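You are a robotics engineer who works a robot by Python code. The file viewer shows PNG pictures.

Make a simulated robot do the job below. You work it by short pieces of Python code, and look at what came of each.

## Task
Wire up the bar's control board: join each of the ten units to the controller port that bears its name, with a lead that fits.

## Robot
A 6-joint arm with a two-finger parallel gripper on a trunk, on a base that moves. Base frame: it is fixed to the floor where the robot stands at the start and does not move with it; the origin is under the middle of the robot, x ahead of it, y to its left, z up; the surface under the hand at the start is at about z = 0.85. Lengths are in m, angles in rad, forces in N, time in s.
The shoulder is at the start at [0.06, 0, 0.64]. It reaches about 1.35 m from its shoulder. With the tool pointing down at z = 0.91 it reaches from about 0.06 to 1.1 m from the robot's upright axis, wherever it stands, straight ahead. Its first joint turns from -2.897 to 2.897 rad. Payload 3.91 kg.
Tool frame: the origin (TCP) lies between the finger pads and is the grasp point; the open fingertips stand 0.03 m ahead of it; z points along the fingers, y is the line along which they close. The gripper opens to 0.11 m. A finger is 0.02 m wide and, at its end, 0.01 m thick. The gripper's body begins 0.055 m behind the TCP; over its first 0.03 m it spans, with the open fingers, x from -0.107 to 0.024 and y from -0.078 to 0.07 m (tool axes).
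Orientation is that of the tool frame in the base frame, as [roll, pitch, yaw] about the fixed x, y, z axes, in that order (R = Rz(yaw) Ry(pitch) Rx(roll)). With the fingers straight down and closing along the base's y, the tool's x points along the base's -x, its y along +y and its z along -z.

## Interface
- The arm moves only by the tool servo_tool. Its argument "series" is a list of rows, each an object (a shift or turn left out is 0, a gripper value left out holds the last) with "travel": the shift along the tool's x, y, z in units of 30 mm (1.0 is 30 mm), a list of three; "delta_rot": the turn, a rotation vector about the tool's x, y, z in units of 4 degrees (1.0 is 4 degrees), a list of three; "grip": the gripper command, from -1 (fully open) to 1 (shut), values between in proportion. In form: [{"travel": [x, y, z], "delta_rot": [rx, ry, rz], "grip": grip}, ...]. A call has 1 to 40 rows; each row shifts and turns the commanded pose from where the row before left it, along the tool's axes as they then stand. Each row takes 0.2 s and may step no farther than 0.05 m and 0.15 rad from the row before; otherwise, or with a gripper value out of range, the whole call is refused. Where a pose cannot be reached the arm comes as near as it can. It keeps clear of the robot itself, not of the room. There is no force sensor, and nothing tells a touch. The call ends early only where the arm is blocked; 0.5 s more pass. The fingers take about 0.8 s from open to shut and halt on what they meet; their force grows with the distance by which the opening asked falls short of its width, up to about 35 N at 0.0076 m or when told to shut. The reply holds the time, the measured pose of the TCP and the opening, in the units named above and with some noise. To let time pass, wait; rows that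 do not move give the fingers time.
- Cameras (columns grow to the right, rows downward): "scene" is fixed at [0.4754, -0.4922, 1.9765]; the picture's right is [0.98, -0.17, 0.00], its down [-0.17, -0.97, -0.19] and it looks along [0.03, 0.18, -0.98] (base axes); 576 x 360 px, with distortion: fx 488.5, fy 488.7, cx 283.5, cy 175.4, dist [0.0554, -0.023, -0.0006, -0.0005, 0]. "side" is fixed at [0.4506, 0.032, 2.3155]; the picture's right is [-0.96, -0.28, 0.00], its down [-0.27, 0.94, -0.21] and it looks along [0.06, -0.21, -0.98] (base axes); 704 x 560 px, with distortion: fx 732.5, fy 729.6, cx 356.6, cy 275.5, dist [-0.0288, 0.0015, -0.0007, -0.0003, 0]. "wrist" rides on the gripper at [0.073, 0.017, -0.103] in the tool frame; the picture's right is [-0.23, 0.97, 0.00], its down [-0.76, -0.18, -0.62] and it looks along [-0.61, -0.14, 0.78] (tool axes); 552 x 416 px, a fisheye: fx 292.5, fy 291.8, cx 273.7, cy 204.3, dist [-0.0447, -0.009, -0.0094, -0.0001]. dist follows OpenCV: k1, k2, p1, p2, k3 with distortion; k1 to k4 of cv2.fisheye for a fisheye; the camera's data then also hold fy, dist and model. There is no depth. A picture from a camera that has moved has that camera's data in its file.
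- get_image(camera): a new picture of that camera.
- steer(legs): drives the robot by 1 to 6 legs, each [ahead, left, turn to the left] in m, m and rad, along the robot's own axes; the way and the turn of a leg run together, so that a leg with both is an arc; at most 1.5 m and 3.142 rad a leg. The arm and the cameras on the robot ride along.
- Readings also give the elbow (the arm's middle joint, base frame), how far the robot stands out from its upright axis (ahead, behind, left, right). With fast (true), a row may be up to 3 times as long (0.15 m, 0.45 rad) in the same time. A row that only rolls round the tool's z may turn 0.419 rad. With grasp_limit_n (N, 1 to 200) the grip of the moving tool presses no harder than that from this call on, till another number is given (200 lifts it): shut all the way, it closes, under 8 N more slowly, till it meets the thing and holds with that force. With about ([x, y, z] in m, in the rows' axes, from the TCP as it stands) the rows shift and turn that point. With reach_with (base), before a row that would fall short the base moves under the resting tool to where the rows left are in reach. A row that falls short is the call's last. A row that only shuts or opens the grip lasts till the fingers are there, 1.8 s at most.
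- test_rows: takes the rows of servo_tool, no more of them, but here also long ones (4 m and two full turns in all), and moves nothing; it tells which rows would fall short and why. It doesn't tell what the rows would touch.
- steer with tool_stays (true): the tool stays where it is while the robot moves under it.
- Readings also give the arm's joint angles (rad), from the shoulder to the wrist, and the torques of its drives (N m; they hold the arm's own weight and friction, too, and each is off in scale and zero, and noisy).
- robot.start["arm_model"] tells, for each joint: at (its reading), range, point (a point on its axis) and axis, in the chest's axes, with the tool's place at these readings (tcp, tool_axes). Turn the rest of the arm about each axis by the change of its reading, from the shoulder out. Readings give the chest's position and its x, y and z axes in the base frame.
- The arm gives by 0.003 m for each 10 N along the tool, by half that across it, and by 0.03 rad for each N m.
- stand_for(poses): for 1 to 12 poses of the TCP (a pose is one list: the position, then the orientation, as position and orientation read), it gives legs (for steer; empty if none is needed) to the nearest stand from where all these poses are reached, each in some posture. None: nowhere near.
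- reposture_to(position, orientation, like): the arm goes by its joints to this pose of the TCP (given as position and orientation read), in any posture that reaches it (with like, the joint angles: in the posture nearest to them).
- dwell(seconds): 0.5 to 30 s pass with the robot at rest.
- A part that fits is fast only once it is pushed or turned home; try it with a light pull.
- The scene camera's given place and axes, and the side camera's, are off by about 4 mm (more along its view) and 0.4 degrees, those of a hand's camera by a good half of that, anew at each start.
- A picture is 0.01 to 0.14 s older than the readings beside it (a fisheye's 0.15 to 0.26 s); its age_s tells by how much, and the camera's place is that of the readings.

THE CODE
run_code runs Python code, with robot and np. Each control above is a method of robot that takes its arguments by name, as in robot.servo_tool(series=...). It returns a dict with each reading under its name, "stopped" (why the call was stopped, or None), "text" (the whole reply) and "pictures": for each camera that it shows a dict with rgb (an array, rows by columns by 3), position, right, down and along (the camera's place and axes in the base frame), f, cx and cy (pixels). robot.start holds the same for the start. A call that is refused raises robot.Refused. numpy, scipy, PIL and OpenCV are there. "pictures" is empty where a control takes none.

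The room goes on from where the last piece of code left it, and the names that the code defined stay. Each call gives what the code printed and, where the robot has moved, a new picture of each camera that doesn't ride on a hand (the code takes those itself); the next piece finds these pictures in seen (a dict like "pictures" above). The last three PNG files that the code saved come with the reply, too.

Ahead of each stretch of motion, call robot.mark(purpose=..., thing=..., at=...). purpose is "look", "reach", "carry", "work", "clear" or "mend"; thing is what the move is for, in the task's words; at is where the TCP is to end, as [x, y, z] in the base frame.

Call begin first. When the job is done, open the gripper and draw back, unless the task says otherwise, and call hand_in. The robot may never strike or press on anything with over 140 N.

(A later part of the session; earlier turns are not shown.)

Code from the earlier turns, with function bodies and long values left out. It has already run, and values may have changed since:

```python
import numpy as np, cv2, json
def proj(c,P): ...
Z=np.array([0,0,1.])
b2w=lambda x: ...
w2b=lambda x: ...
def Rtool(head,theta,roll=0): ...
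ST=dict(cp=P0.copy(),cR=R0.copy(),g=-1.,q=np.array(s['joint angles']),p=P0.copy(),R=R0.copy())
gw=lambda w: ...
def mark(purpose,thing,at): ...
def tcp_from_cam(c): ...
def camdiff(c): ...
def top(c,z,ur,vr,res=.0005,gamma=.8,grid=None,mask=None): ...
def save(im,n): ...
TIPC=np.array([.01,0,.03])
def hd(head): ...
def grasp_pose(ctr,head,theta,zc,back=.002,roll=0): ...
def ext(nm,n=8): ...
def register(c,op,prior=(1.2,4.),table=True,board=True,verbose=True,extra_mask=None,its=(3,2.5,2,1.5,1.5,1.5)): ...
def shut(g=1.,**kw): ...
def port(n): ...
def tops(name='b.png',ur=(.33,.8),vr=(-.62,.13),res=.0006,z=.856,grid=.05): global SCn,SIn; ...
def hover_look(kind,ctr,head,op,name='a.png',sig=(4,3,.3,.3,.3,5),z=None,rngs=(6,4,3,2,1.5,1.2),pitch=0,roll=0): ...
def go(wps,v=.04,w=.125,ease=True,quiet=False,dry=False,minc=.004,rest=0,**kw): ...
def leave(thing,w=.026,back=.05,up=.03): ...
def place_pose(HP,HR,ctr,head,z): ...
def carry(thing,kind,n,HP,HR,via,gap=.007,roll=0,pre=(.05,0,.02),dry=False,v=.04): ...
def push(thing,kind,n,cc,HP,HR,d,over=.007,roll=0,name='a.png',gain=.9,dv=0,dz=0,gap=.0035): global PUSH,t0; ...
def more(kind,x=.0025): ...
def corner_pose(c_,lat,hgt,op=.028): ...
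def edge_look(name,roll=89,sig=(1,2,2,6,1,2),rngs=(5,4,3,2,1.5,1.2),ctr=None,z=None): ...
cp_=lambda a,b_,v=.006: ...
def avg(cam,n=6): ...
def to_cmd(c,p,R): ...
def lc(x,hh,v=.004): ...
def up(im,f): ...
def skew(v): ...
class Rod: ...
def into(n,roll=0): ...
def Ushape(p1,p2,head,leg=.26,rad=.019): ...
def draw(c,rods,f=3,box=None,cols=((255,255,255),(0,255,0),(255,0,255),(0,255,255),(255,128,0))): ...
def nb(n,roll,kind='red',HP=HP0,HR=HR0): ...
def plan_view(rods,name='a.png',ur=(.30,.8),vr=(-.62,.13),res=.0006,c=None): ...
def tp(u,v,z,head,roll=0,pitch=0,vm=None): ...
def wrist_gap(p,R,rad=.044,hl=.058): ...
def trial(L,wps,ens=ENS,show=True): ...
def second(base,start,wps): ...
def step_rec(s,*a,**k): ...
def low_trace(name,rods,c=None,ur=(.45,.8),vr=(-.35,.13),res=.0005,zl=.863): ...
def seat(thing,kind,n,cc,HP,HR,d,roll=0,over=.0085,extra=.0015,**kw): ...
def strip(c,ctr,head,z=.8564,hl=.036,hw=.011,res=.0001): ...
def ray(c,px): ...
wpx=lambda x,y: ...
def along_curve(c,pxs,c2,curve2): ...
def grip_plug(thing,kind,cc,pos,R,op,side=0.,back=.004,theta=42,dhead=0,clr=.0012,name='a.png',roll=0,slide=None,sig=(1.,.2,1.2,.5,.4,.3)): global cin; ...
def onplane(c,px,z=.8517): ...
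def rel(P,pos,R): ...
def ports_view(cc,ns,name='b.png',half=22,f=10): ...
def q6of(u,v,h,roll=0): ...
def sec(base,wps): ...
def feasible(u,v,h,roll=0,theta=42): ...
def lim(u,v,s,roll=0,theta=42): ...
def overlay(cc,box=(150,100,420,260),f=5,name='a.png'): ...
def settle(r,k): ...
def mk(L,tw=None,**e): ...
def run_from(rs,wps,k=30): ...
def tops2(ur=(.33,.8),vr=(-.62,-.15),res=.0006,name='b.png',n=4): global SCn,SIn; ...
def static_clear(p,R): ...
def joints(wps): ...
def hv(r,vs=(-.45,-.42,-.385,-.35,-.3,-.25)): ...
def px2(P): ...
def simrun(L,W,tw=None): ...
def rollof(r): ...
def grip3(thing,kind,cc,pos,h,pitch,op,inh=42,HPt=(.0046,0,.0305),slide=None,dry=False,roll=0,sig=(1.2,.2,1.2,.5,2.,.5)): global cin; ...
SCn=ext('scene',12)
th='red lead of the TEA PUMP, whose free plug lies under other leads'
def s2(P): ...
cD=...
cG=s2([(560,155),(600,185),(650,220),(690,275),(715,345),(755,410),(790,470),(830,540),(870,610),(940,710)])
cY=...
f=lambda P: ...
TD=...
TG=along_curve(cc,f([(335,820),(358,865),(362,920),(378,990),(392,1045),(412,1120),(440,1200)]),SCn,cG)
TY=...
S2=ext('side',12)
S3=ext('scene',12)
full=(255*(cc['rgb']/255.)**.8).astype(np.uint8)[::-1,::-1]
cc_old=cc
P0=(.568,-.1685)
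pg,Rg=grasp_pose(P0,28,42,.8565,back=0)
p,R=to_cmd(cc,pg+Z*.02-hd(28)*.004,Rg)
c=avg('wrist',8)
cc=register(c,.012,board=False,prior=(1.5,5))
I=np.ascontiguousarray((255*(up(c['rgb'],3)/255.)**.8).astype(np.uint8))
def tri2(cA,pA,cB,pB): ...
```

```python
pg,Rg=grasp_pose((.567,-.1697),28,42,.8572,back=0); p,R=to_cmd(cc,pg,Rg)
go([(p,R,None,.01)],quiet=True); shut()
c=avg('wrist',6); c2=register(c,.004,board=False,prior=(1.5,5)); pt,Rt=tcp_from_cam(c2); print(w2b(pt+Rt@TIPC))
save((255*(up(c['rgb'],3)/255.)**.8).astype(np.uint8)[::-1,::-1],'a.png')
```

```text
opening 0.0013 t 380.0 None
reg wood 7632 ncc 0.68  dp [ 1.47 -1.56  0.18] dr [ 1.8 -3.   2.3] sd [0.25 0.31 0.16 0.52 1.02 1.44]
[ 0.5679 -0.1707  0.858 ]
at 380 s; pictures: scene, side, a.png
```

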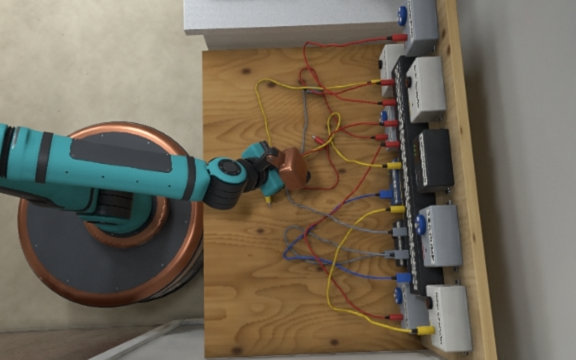

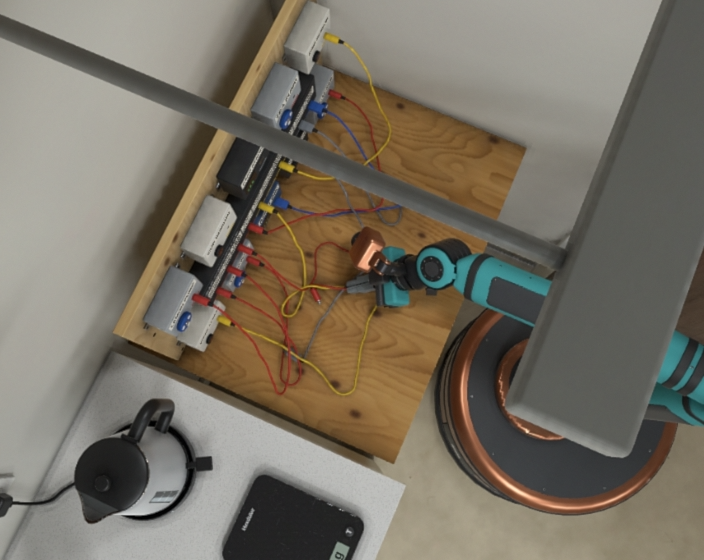

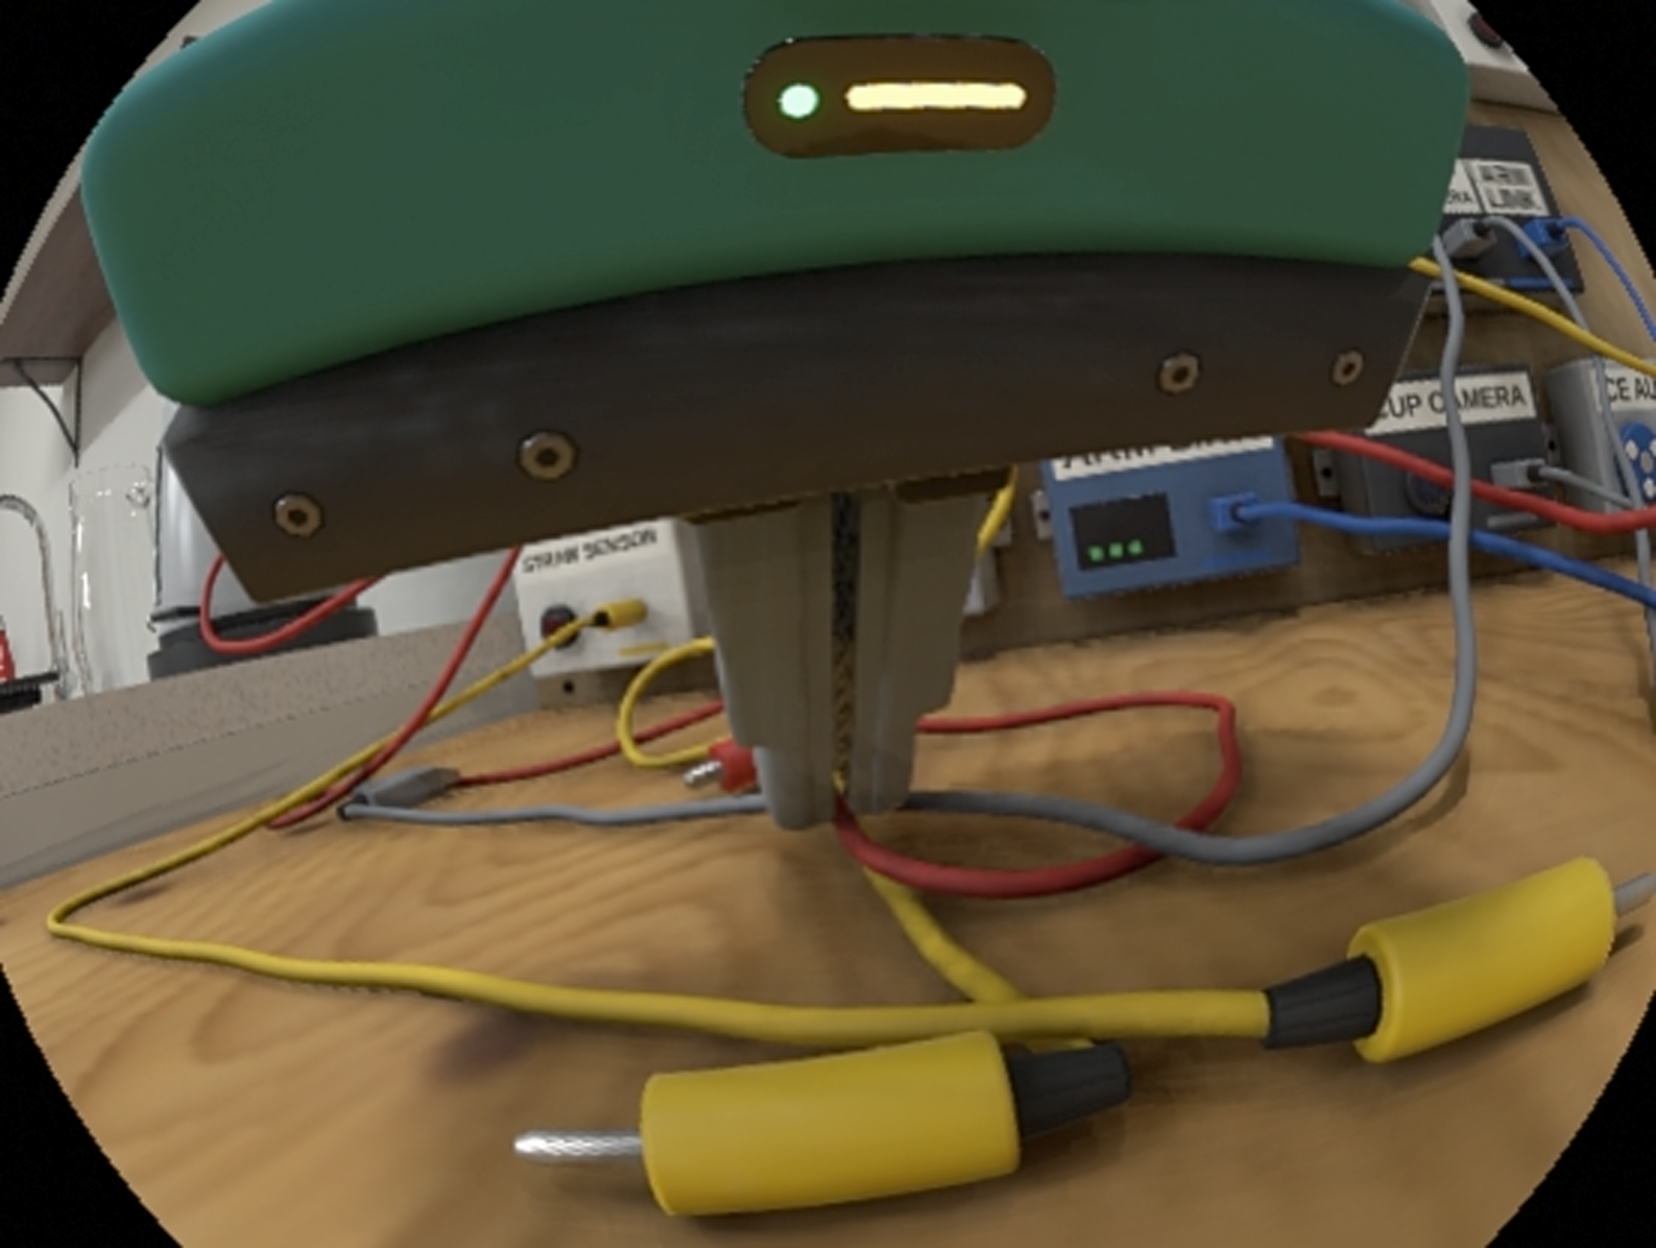

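```python
def pp(u,v,z,h,vm=None,theta=42):
    p,R=grasp_pose((u,v),h,theta,z,back=0); return (p,R,None) if vm is None else (p,R,None,vm)
mark('mend',th,pp(.49,-.16,.86,100)[0])
go([pp(.572,-.205,.885,45,.018),pp(.572,-.235,.93,55,.022),pp(.535,-.215,.975,68,.025)],rest=2)
c=avg('wrist',6); save((255*(up(c['rgb'],2)/255.)**.8).astype(np.uint8)[::-1,::-1],'a.png')
tops('b.png',(.40,.80),(-.40,.10),.0005)
```

```text
rows 12 max dq 0.12 min|q6| 0.62 bad 0 q end [ 0.5  -0.23  0.    2.05  0.86  1.39 -1.74]
clear wall 0.166 table 0.041 face 0.153 counter 0.276 plugs/knobs 0.131
t 382.5 tcp(b) [ 0.5289 -0.2291  1.0004] err mm [-0.2  0.4 -2.1] rot mrad [-8.8 -1.2  0.8] open 0.001
at 383 s; pictures: scene, side, a.png, b.png
```

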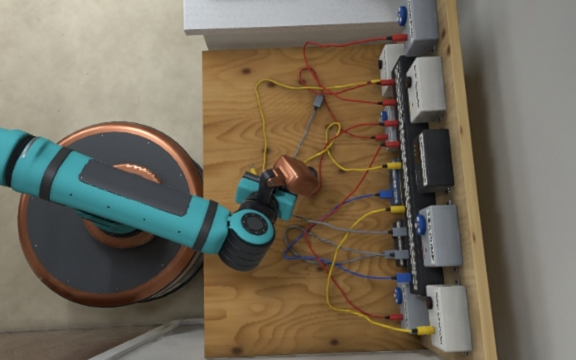

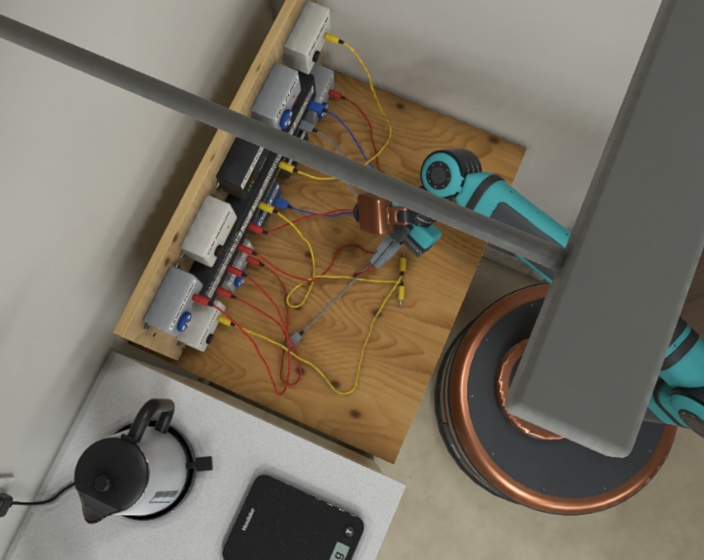

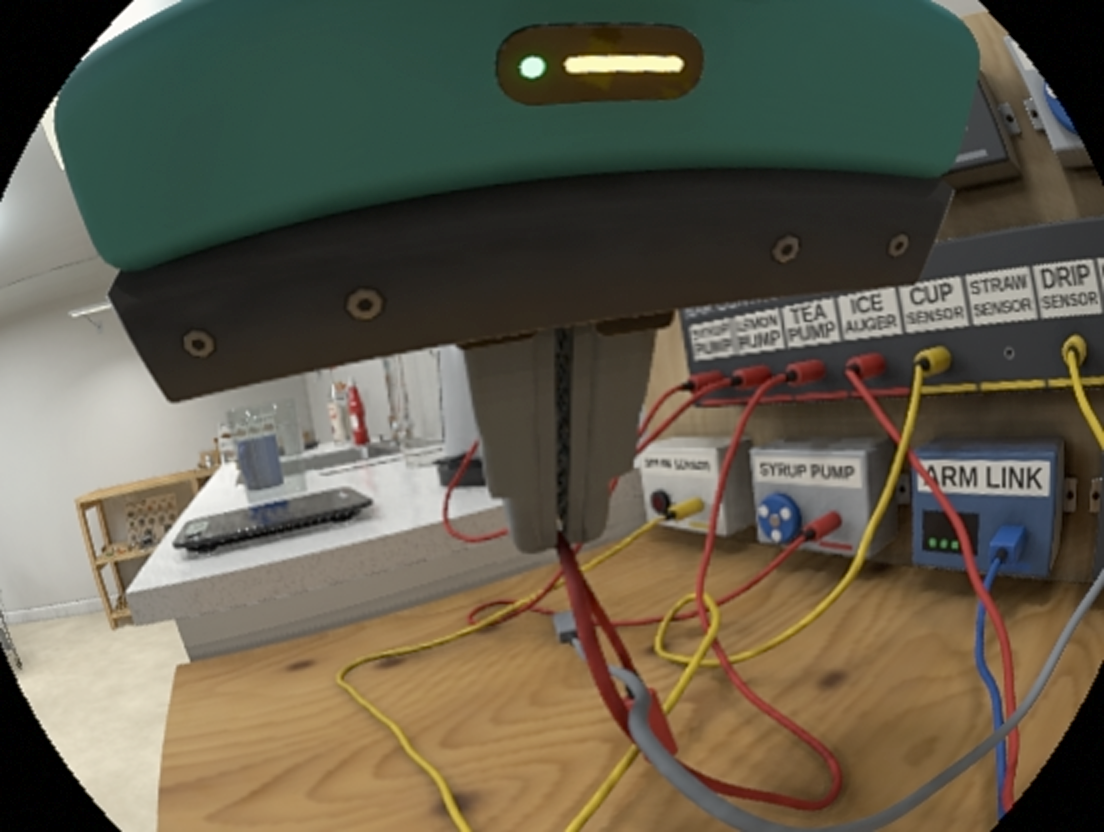

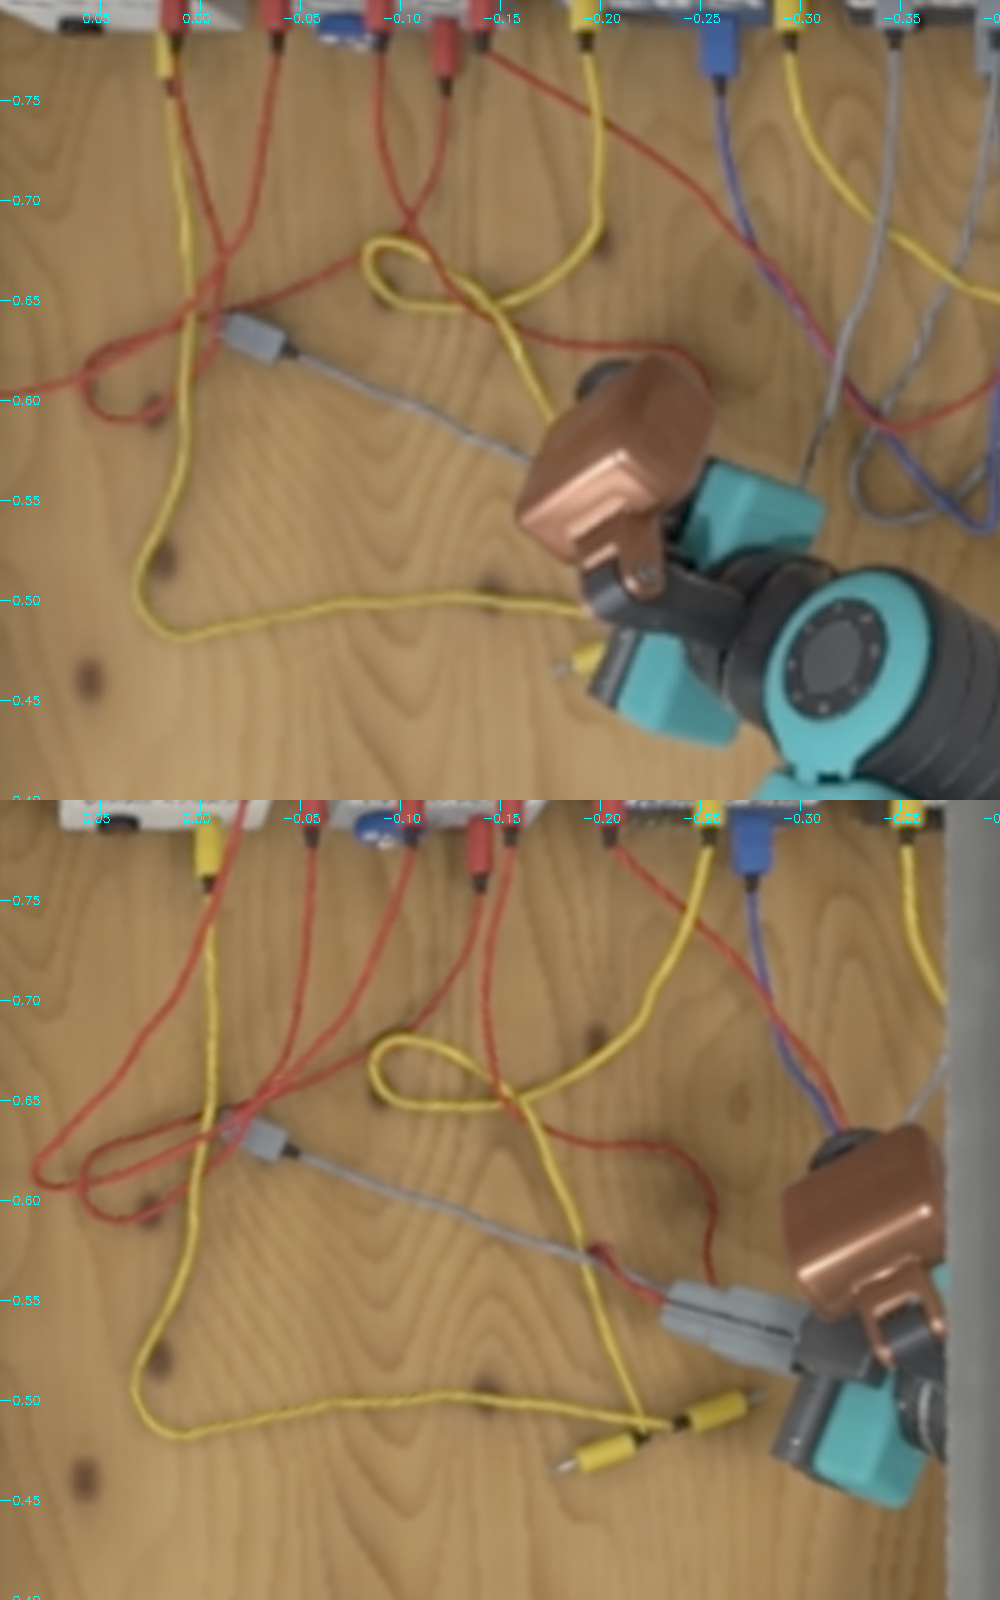

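```python
go([pp(.515,-.185,1.01,80,.022),pp(.465,-.135,1.01,98,.022)],rest=2)
c=avg('wrist',6); save((255*(up(c['rgb'],2)/255.)**.8).astype(np.uint8)[::-1,::-1],'a.png')
tops('b.png',(.36,.76),(-.40,.10),.0005)
```

```text
rows 10 max dq 0.06 min|q6| 1.41 bad 0 q end [ 0.35 -0.24  0.    1.99  0.78  1.7  -1.94]
clear wall 0.168 table 0.154 face 0.172 counter 0.266 plugs/knobs 0.172
t 384.8 tcp(b) [ 0.467  -0.1476  1.0356] err mm [-0.2  2.8 -1.9] rot mrad [-10.4 -10.1  -1.3] open 0.0011
at 387 s; pictures: scene, side, a.png, b.png
```

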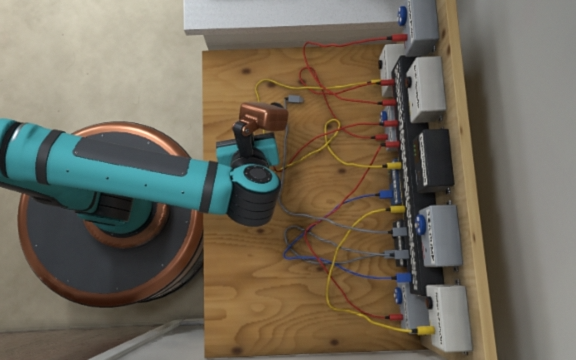

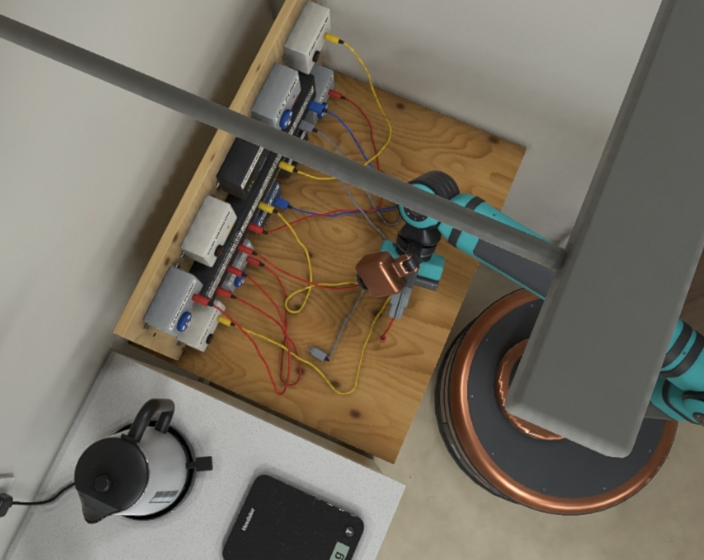

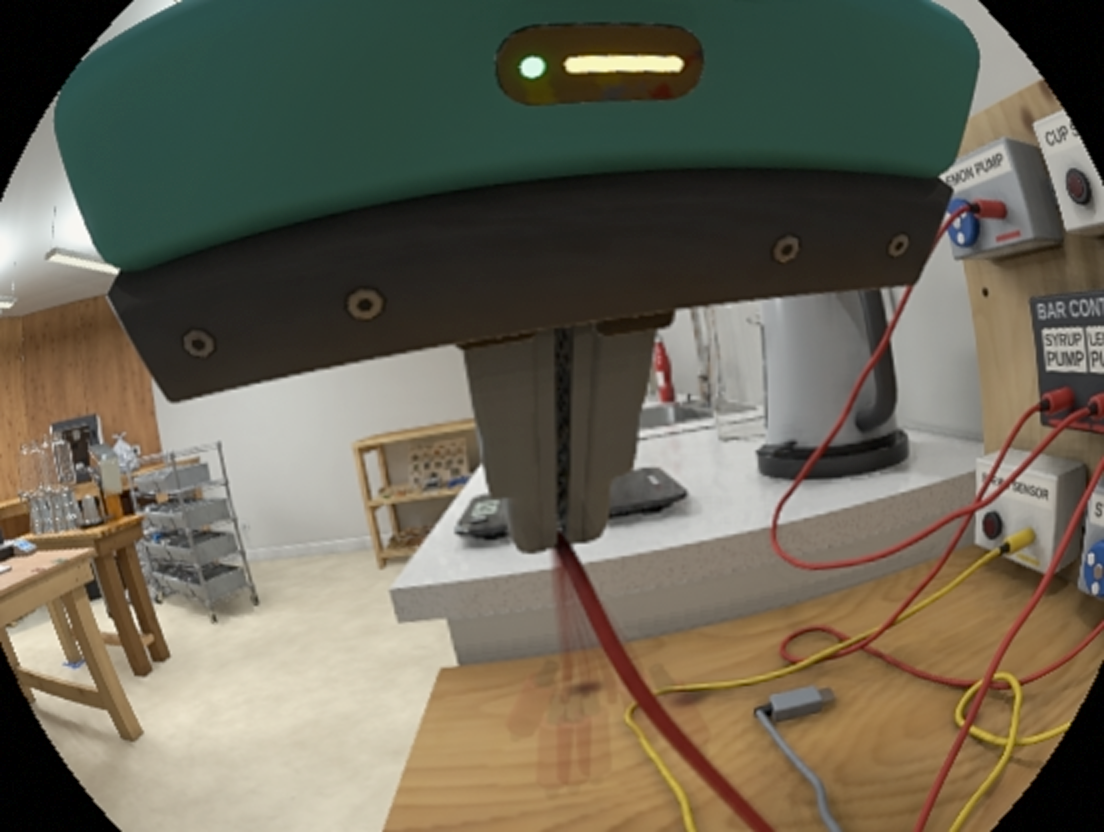

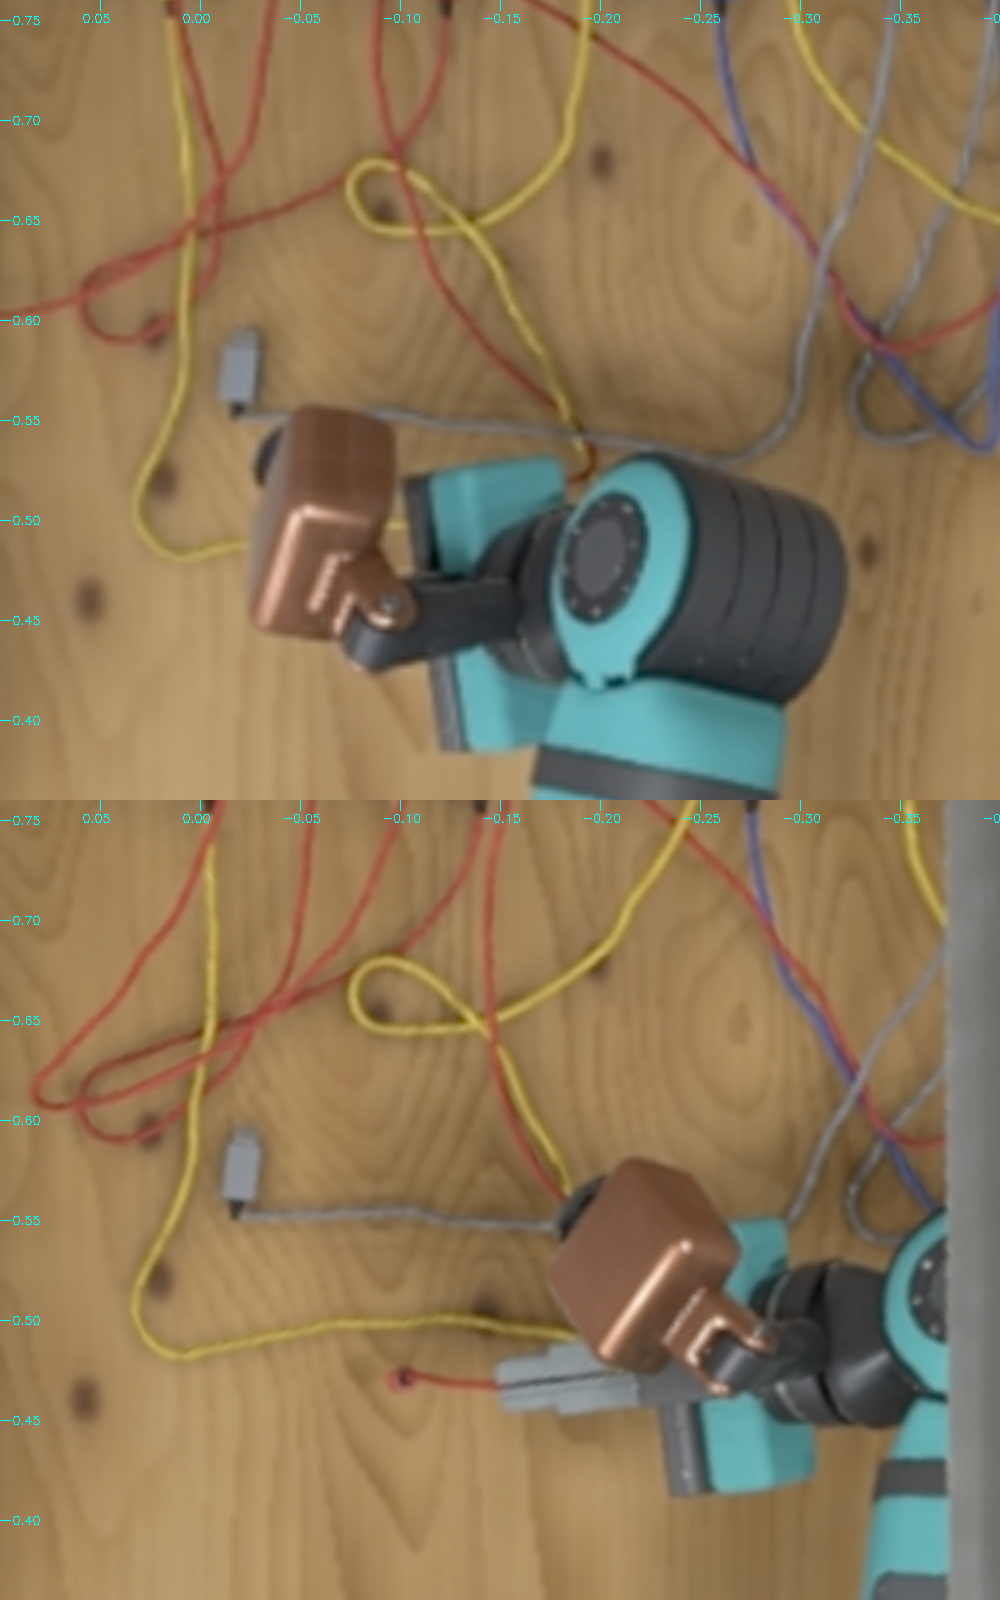

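```python
go([pp(.452,-.085,.965,100,.022),pp(.455,-.105,.935,100,.014),pp(.462,-.15,.89,100,.016),pp(.464,-.162,.858,100,.014)],rest=2)
c=avg('wrist',6); cc=register(c,.002,board=False,prior=(1.5,5)); save((255*(up(c['rgb'],2)/255.)**.8).astype(np.uint8)[::-1,::-1],'a.png')
tops('b.png',(.36,.70),(-.34,.10),.0005)
```

```text
rows 16 max dq 0.04 min|q6| 1.54 bad 0 q end [ 0.4  -0.16  0.    2.21  0.74  1.54 -2.21]
clear wall 0.211 table 0.036 face 0.222 counter 0.220 plugs/knobs 0.184
t 390.7 tcp(b) [ 0.468  -0.1771  0.8824] err mm [ 1.3  0.3 -3.1] rot mrad [-7.  -5.1  2. ] open 0.0011
reg wood 3331 ncc 0.36  dp [ 2.03 -0.43 -0.6 ] dr [ 1.4 -0.3 -1.4] sd [0.63 0.52 0.4  2.08 1.89 3.17]
at 391 s; pictures: scene, side, a.png, b.png
```

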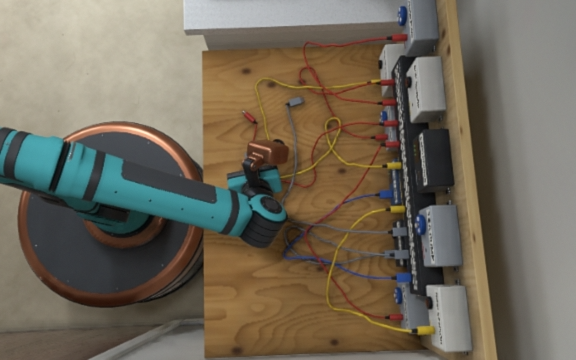

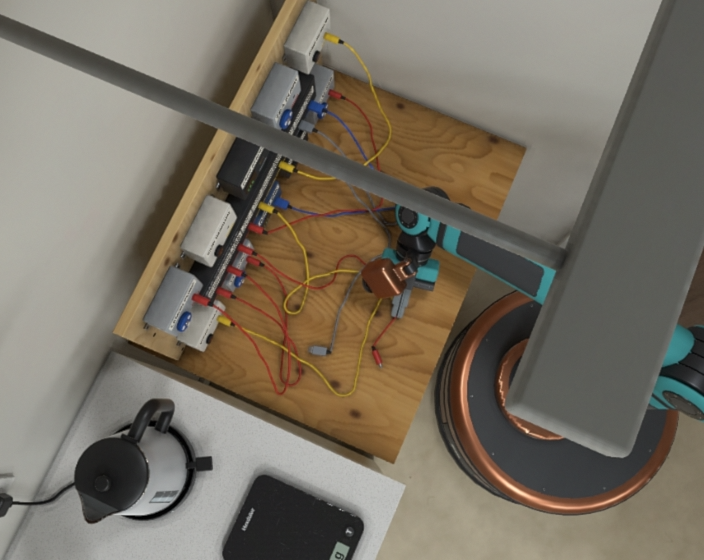

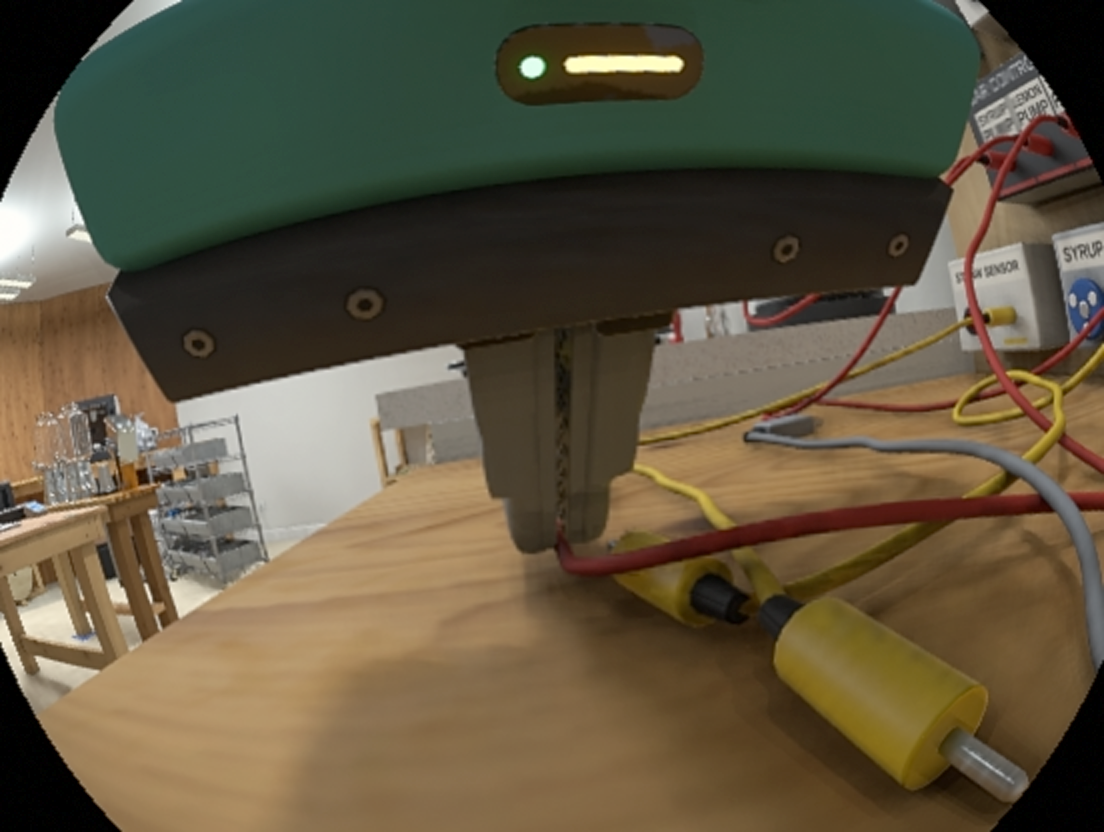

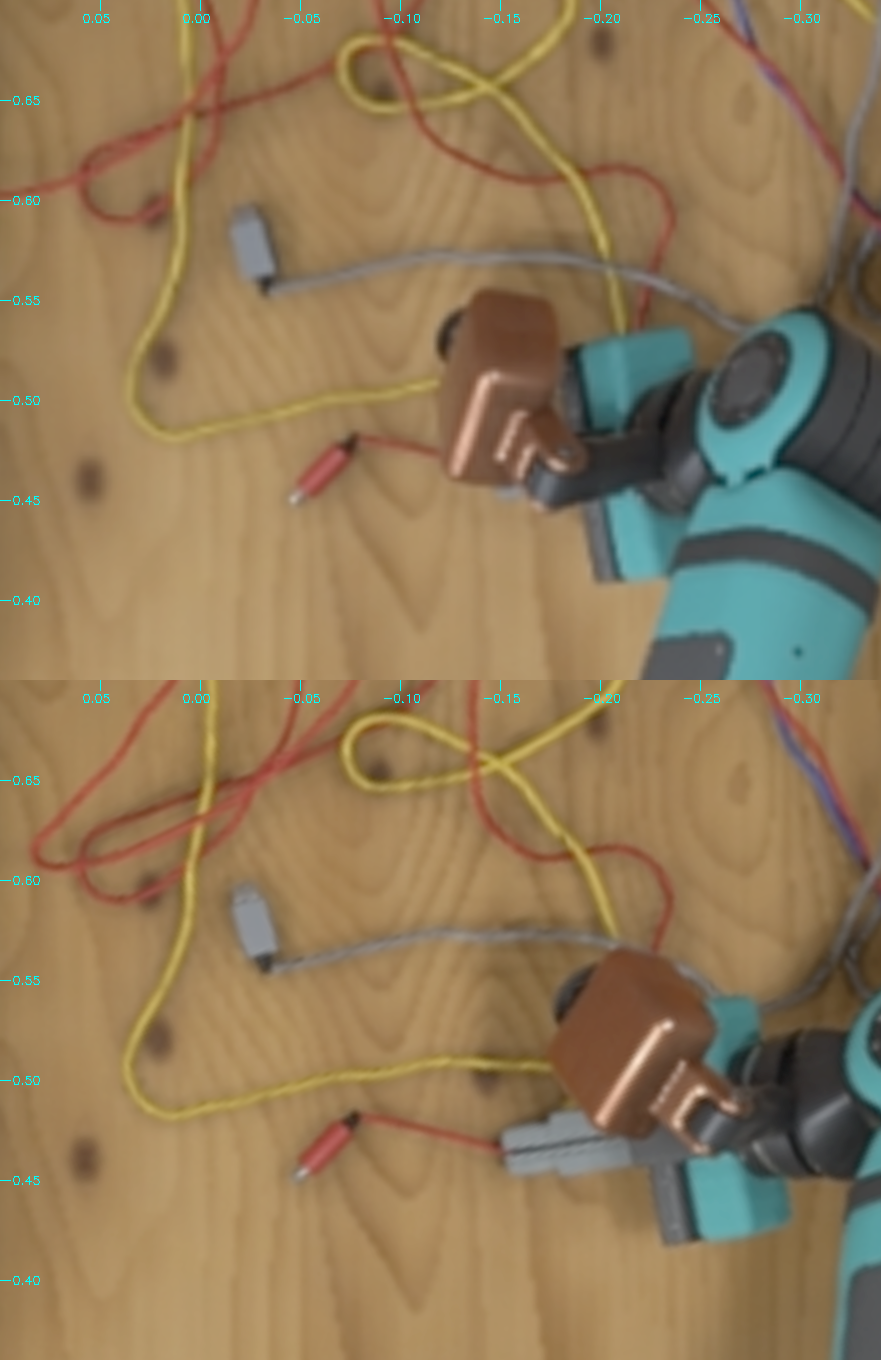

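```python
mark('clear',th,ST['cp']); shut(gw(.021))
tops2((.40,.62),(-.22,.05),.0003)
print(lim(.466,-.0625,1))
```

```text
opening 0.021 t 391.3 None
155
at 391 s; pictures: scene, side, b.png
```

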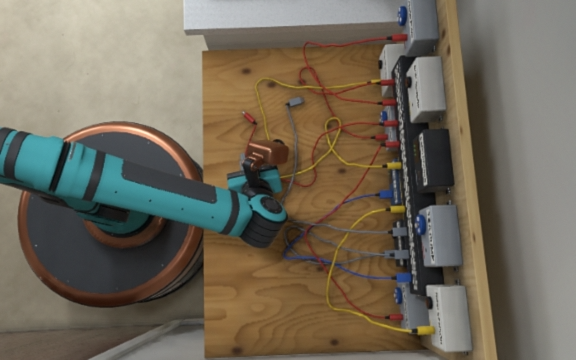

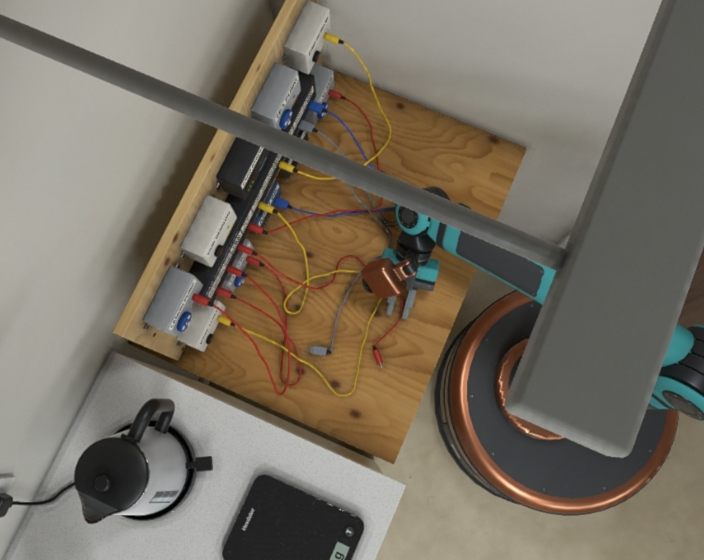

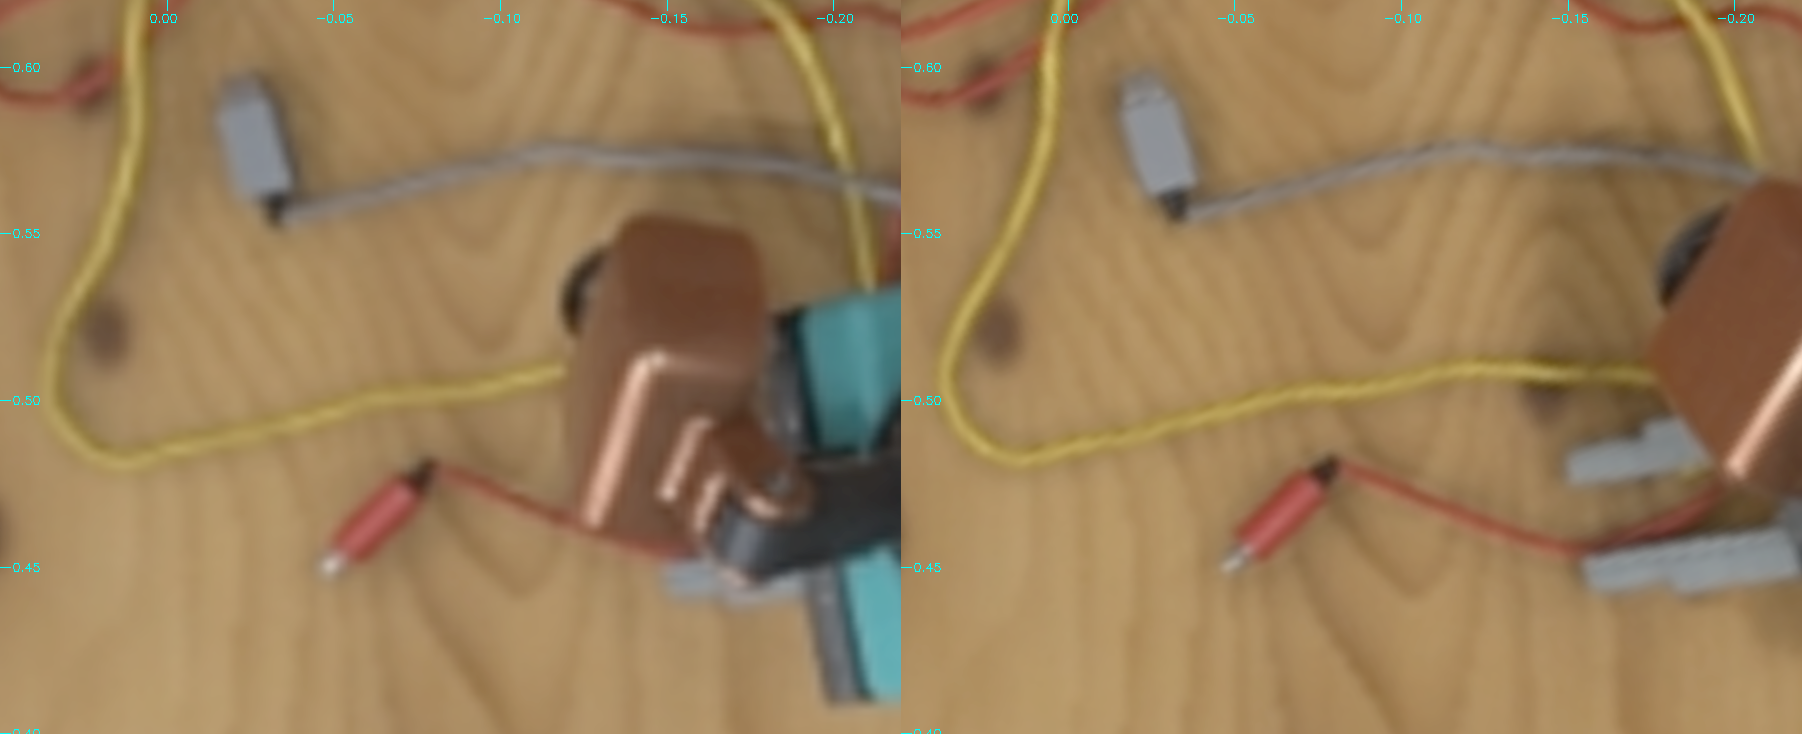

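```python
th='red lead plug for the TEA PUMP unit'
p,R=grasp_pose((.465,-.066),132,42,.851+.036,back=.006)
mark('reach',th,p-Z*.036); go([pp(.458,-.145,.888,106,.018),(p,R,None,.025)],rest=2)
tops2((.38,.62),(-.30,.05),.0004)
cc,pos,R=hover_look('red',(.466,-.0625),133,.021,sig=(6,6,.3,.3,.3,8))
```

```text
rows 10 max dq 0.06 min|q6| 1.55 bad 0 q end [ 0.11 -0.05  0.    2.05  0.61  1.74 -2.36]
clear wall 0.211 table 0.037 face 0.134 counter 0.163 plugs/knobs 0.104
t 393.6 tcp(b) [ 0.4801 -0.0818  0.9119] err mm [ 0.6  0.3 -2.6] rot mrad [-4.  -8.7 -1.5] open 0.021
reg wood 5130 ncc 0.46  dp [ 0.44  0.12 -0.02] dr [3.1 2.9 3.5] sd [0.44 0.29 0.26 1.18 1.42 1.78]
cam-implied - cmd [ 2.02  0.04 -2.91] [ 0.  -4.8  3.8] cam in measured tool [ 0.0745  0.0154 -0.1033]
plug fit n 51 med px 0.15 d [ 0.61 -1.11 -0.31  0.   -0.16  1.37] sd [0.6  0.09 0.25 0.3  0.21 0.23]
uvz [ 0.4664 -0.0613  0.8559] head 134.4 pitch 0.2 roll -0.0
at 394 s; pictures: scene, side, b.png, a.png
```

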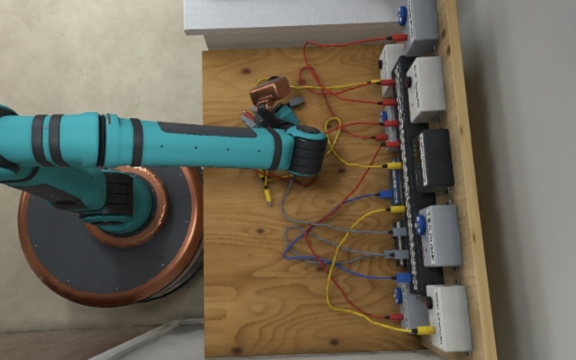

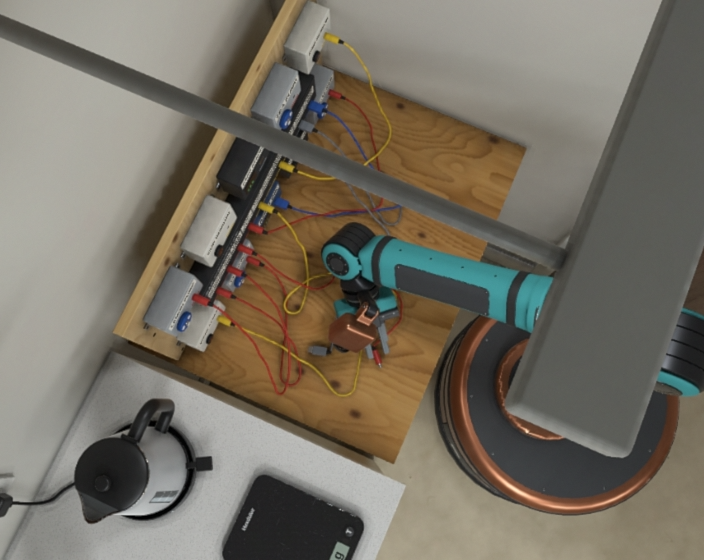

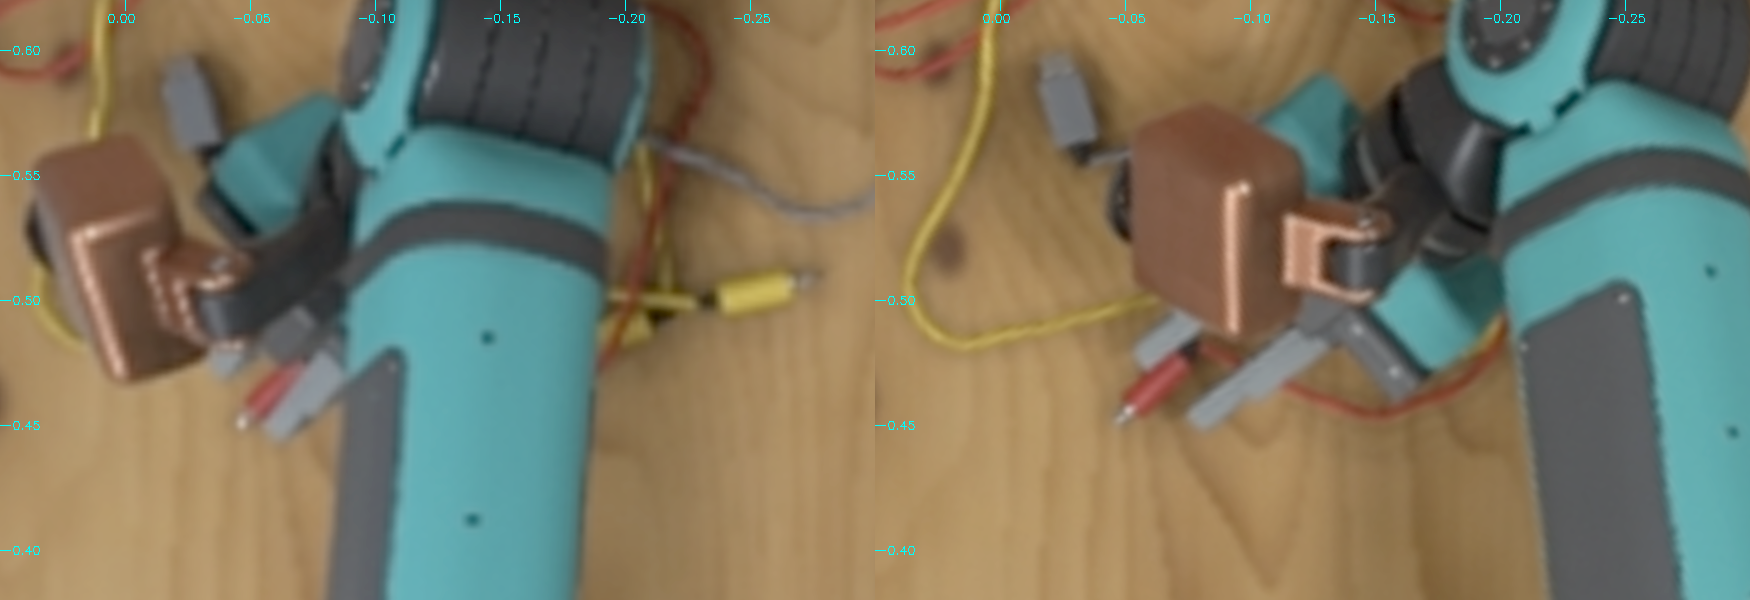

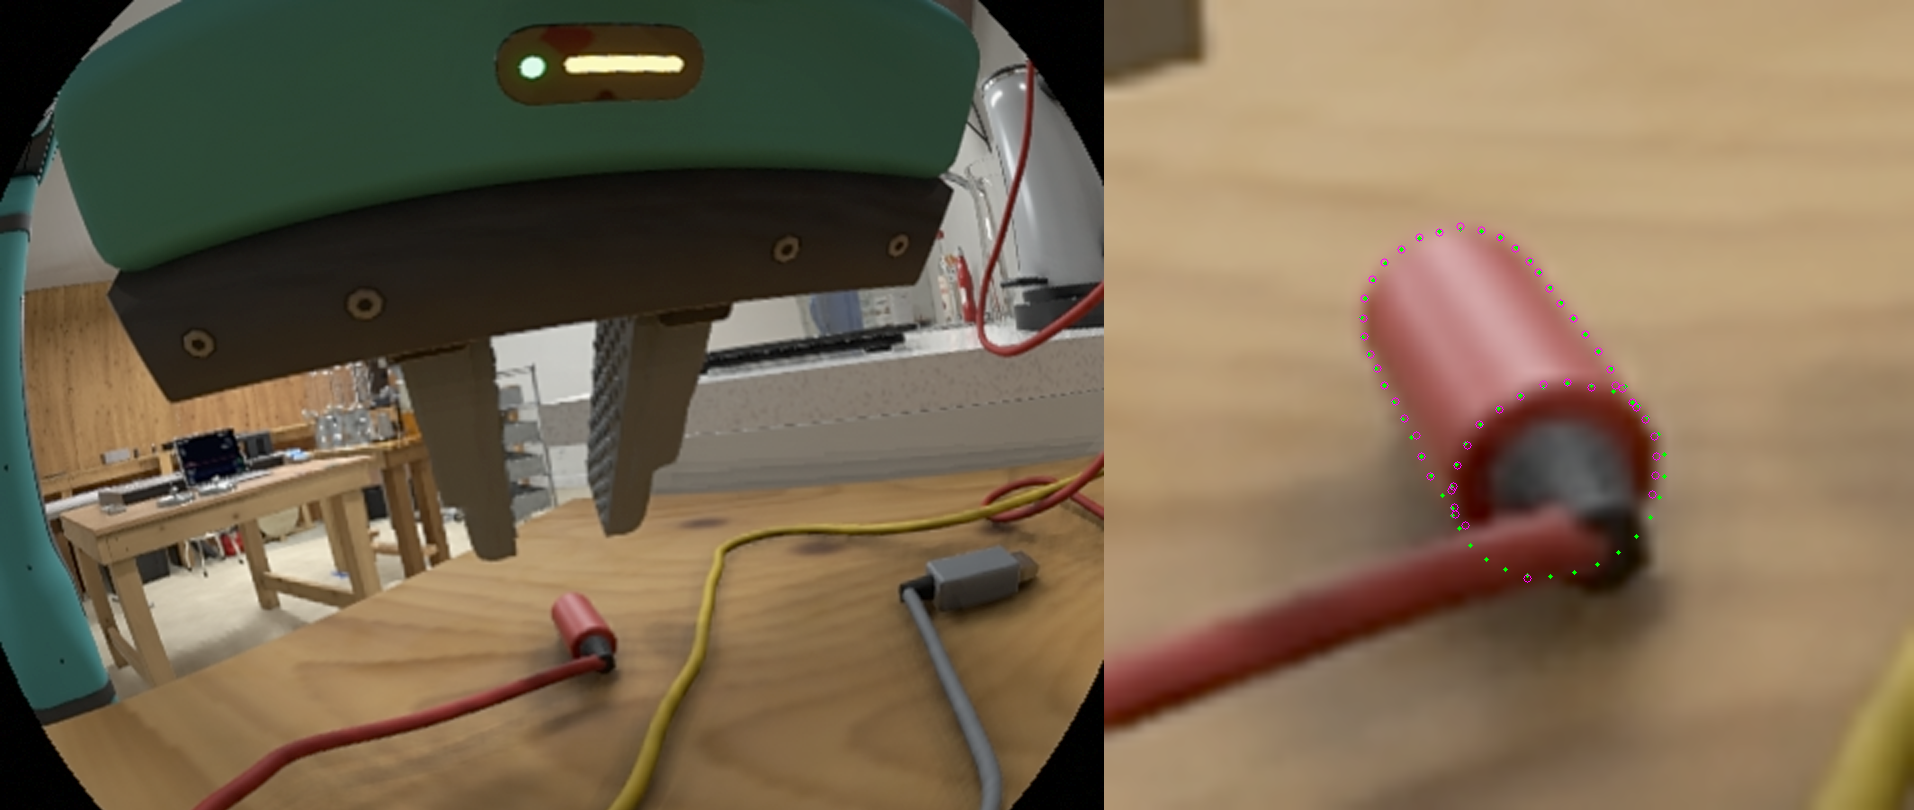

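```python
HP0,HR0=grip_plug(th,'red',cc,pos,R,.021,side=0,back=.0035,dhead=0,clr=.002)
```

```text
opening 0.0114 t 395.4 None
plug fit n 20 med px 0.24 d [ 0.06  0.03  0.96  0.   -0.17 -0.3 ] sd [0.84 0.13 0.19 0.5  0.27 0.27]
in hand: ctr [ 4.3   0.03 29.66]  theta 42.27 yaw -0.30
expected [ 5.1  0.  30.3]
at 395 s; pictures: scene, side, a.png
```

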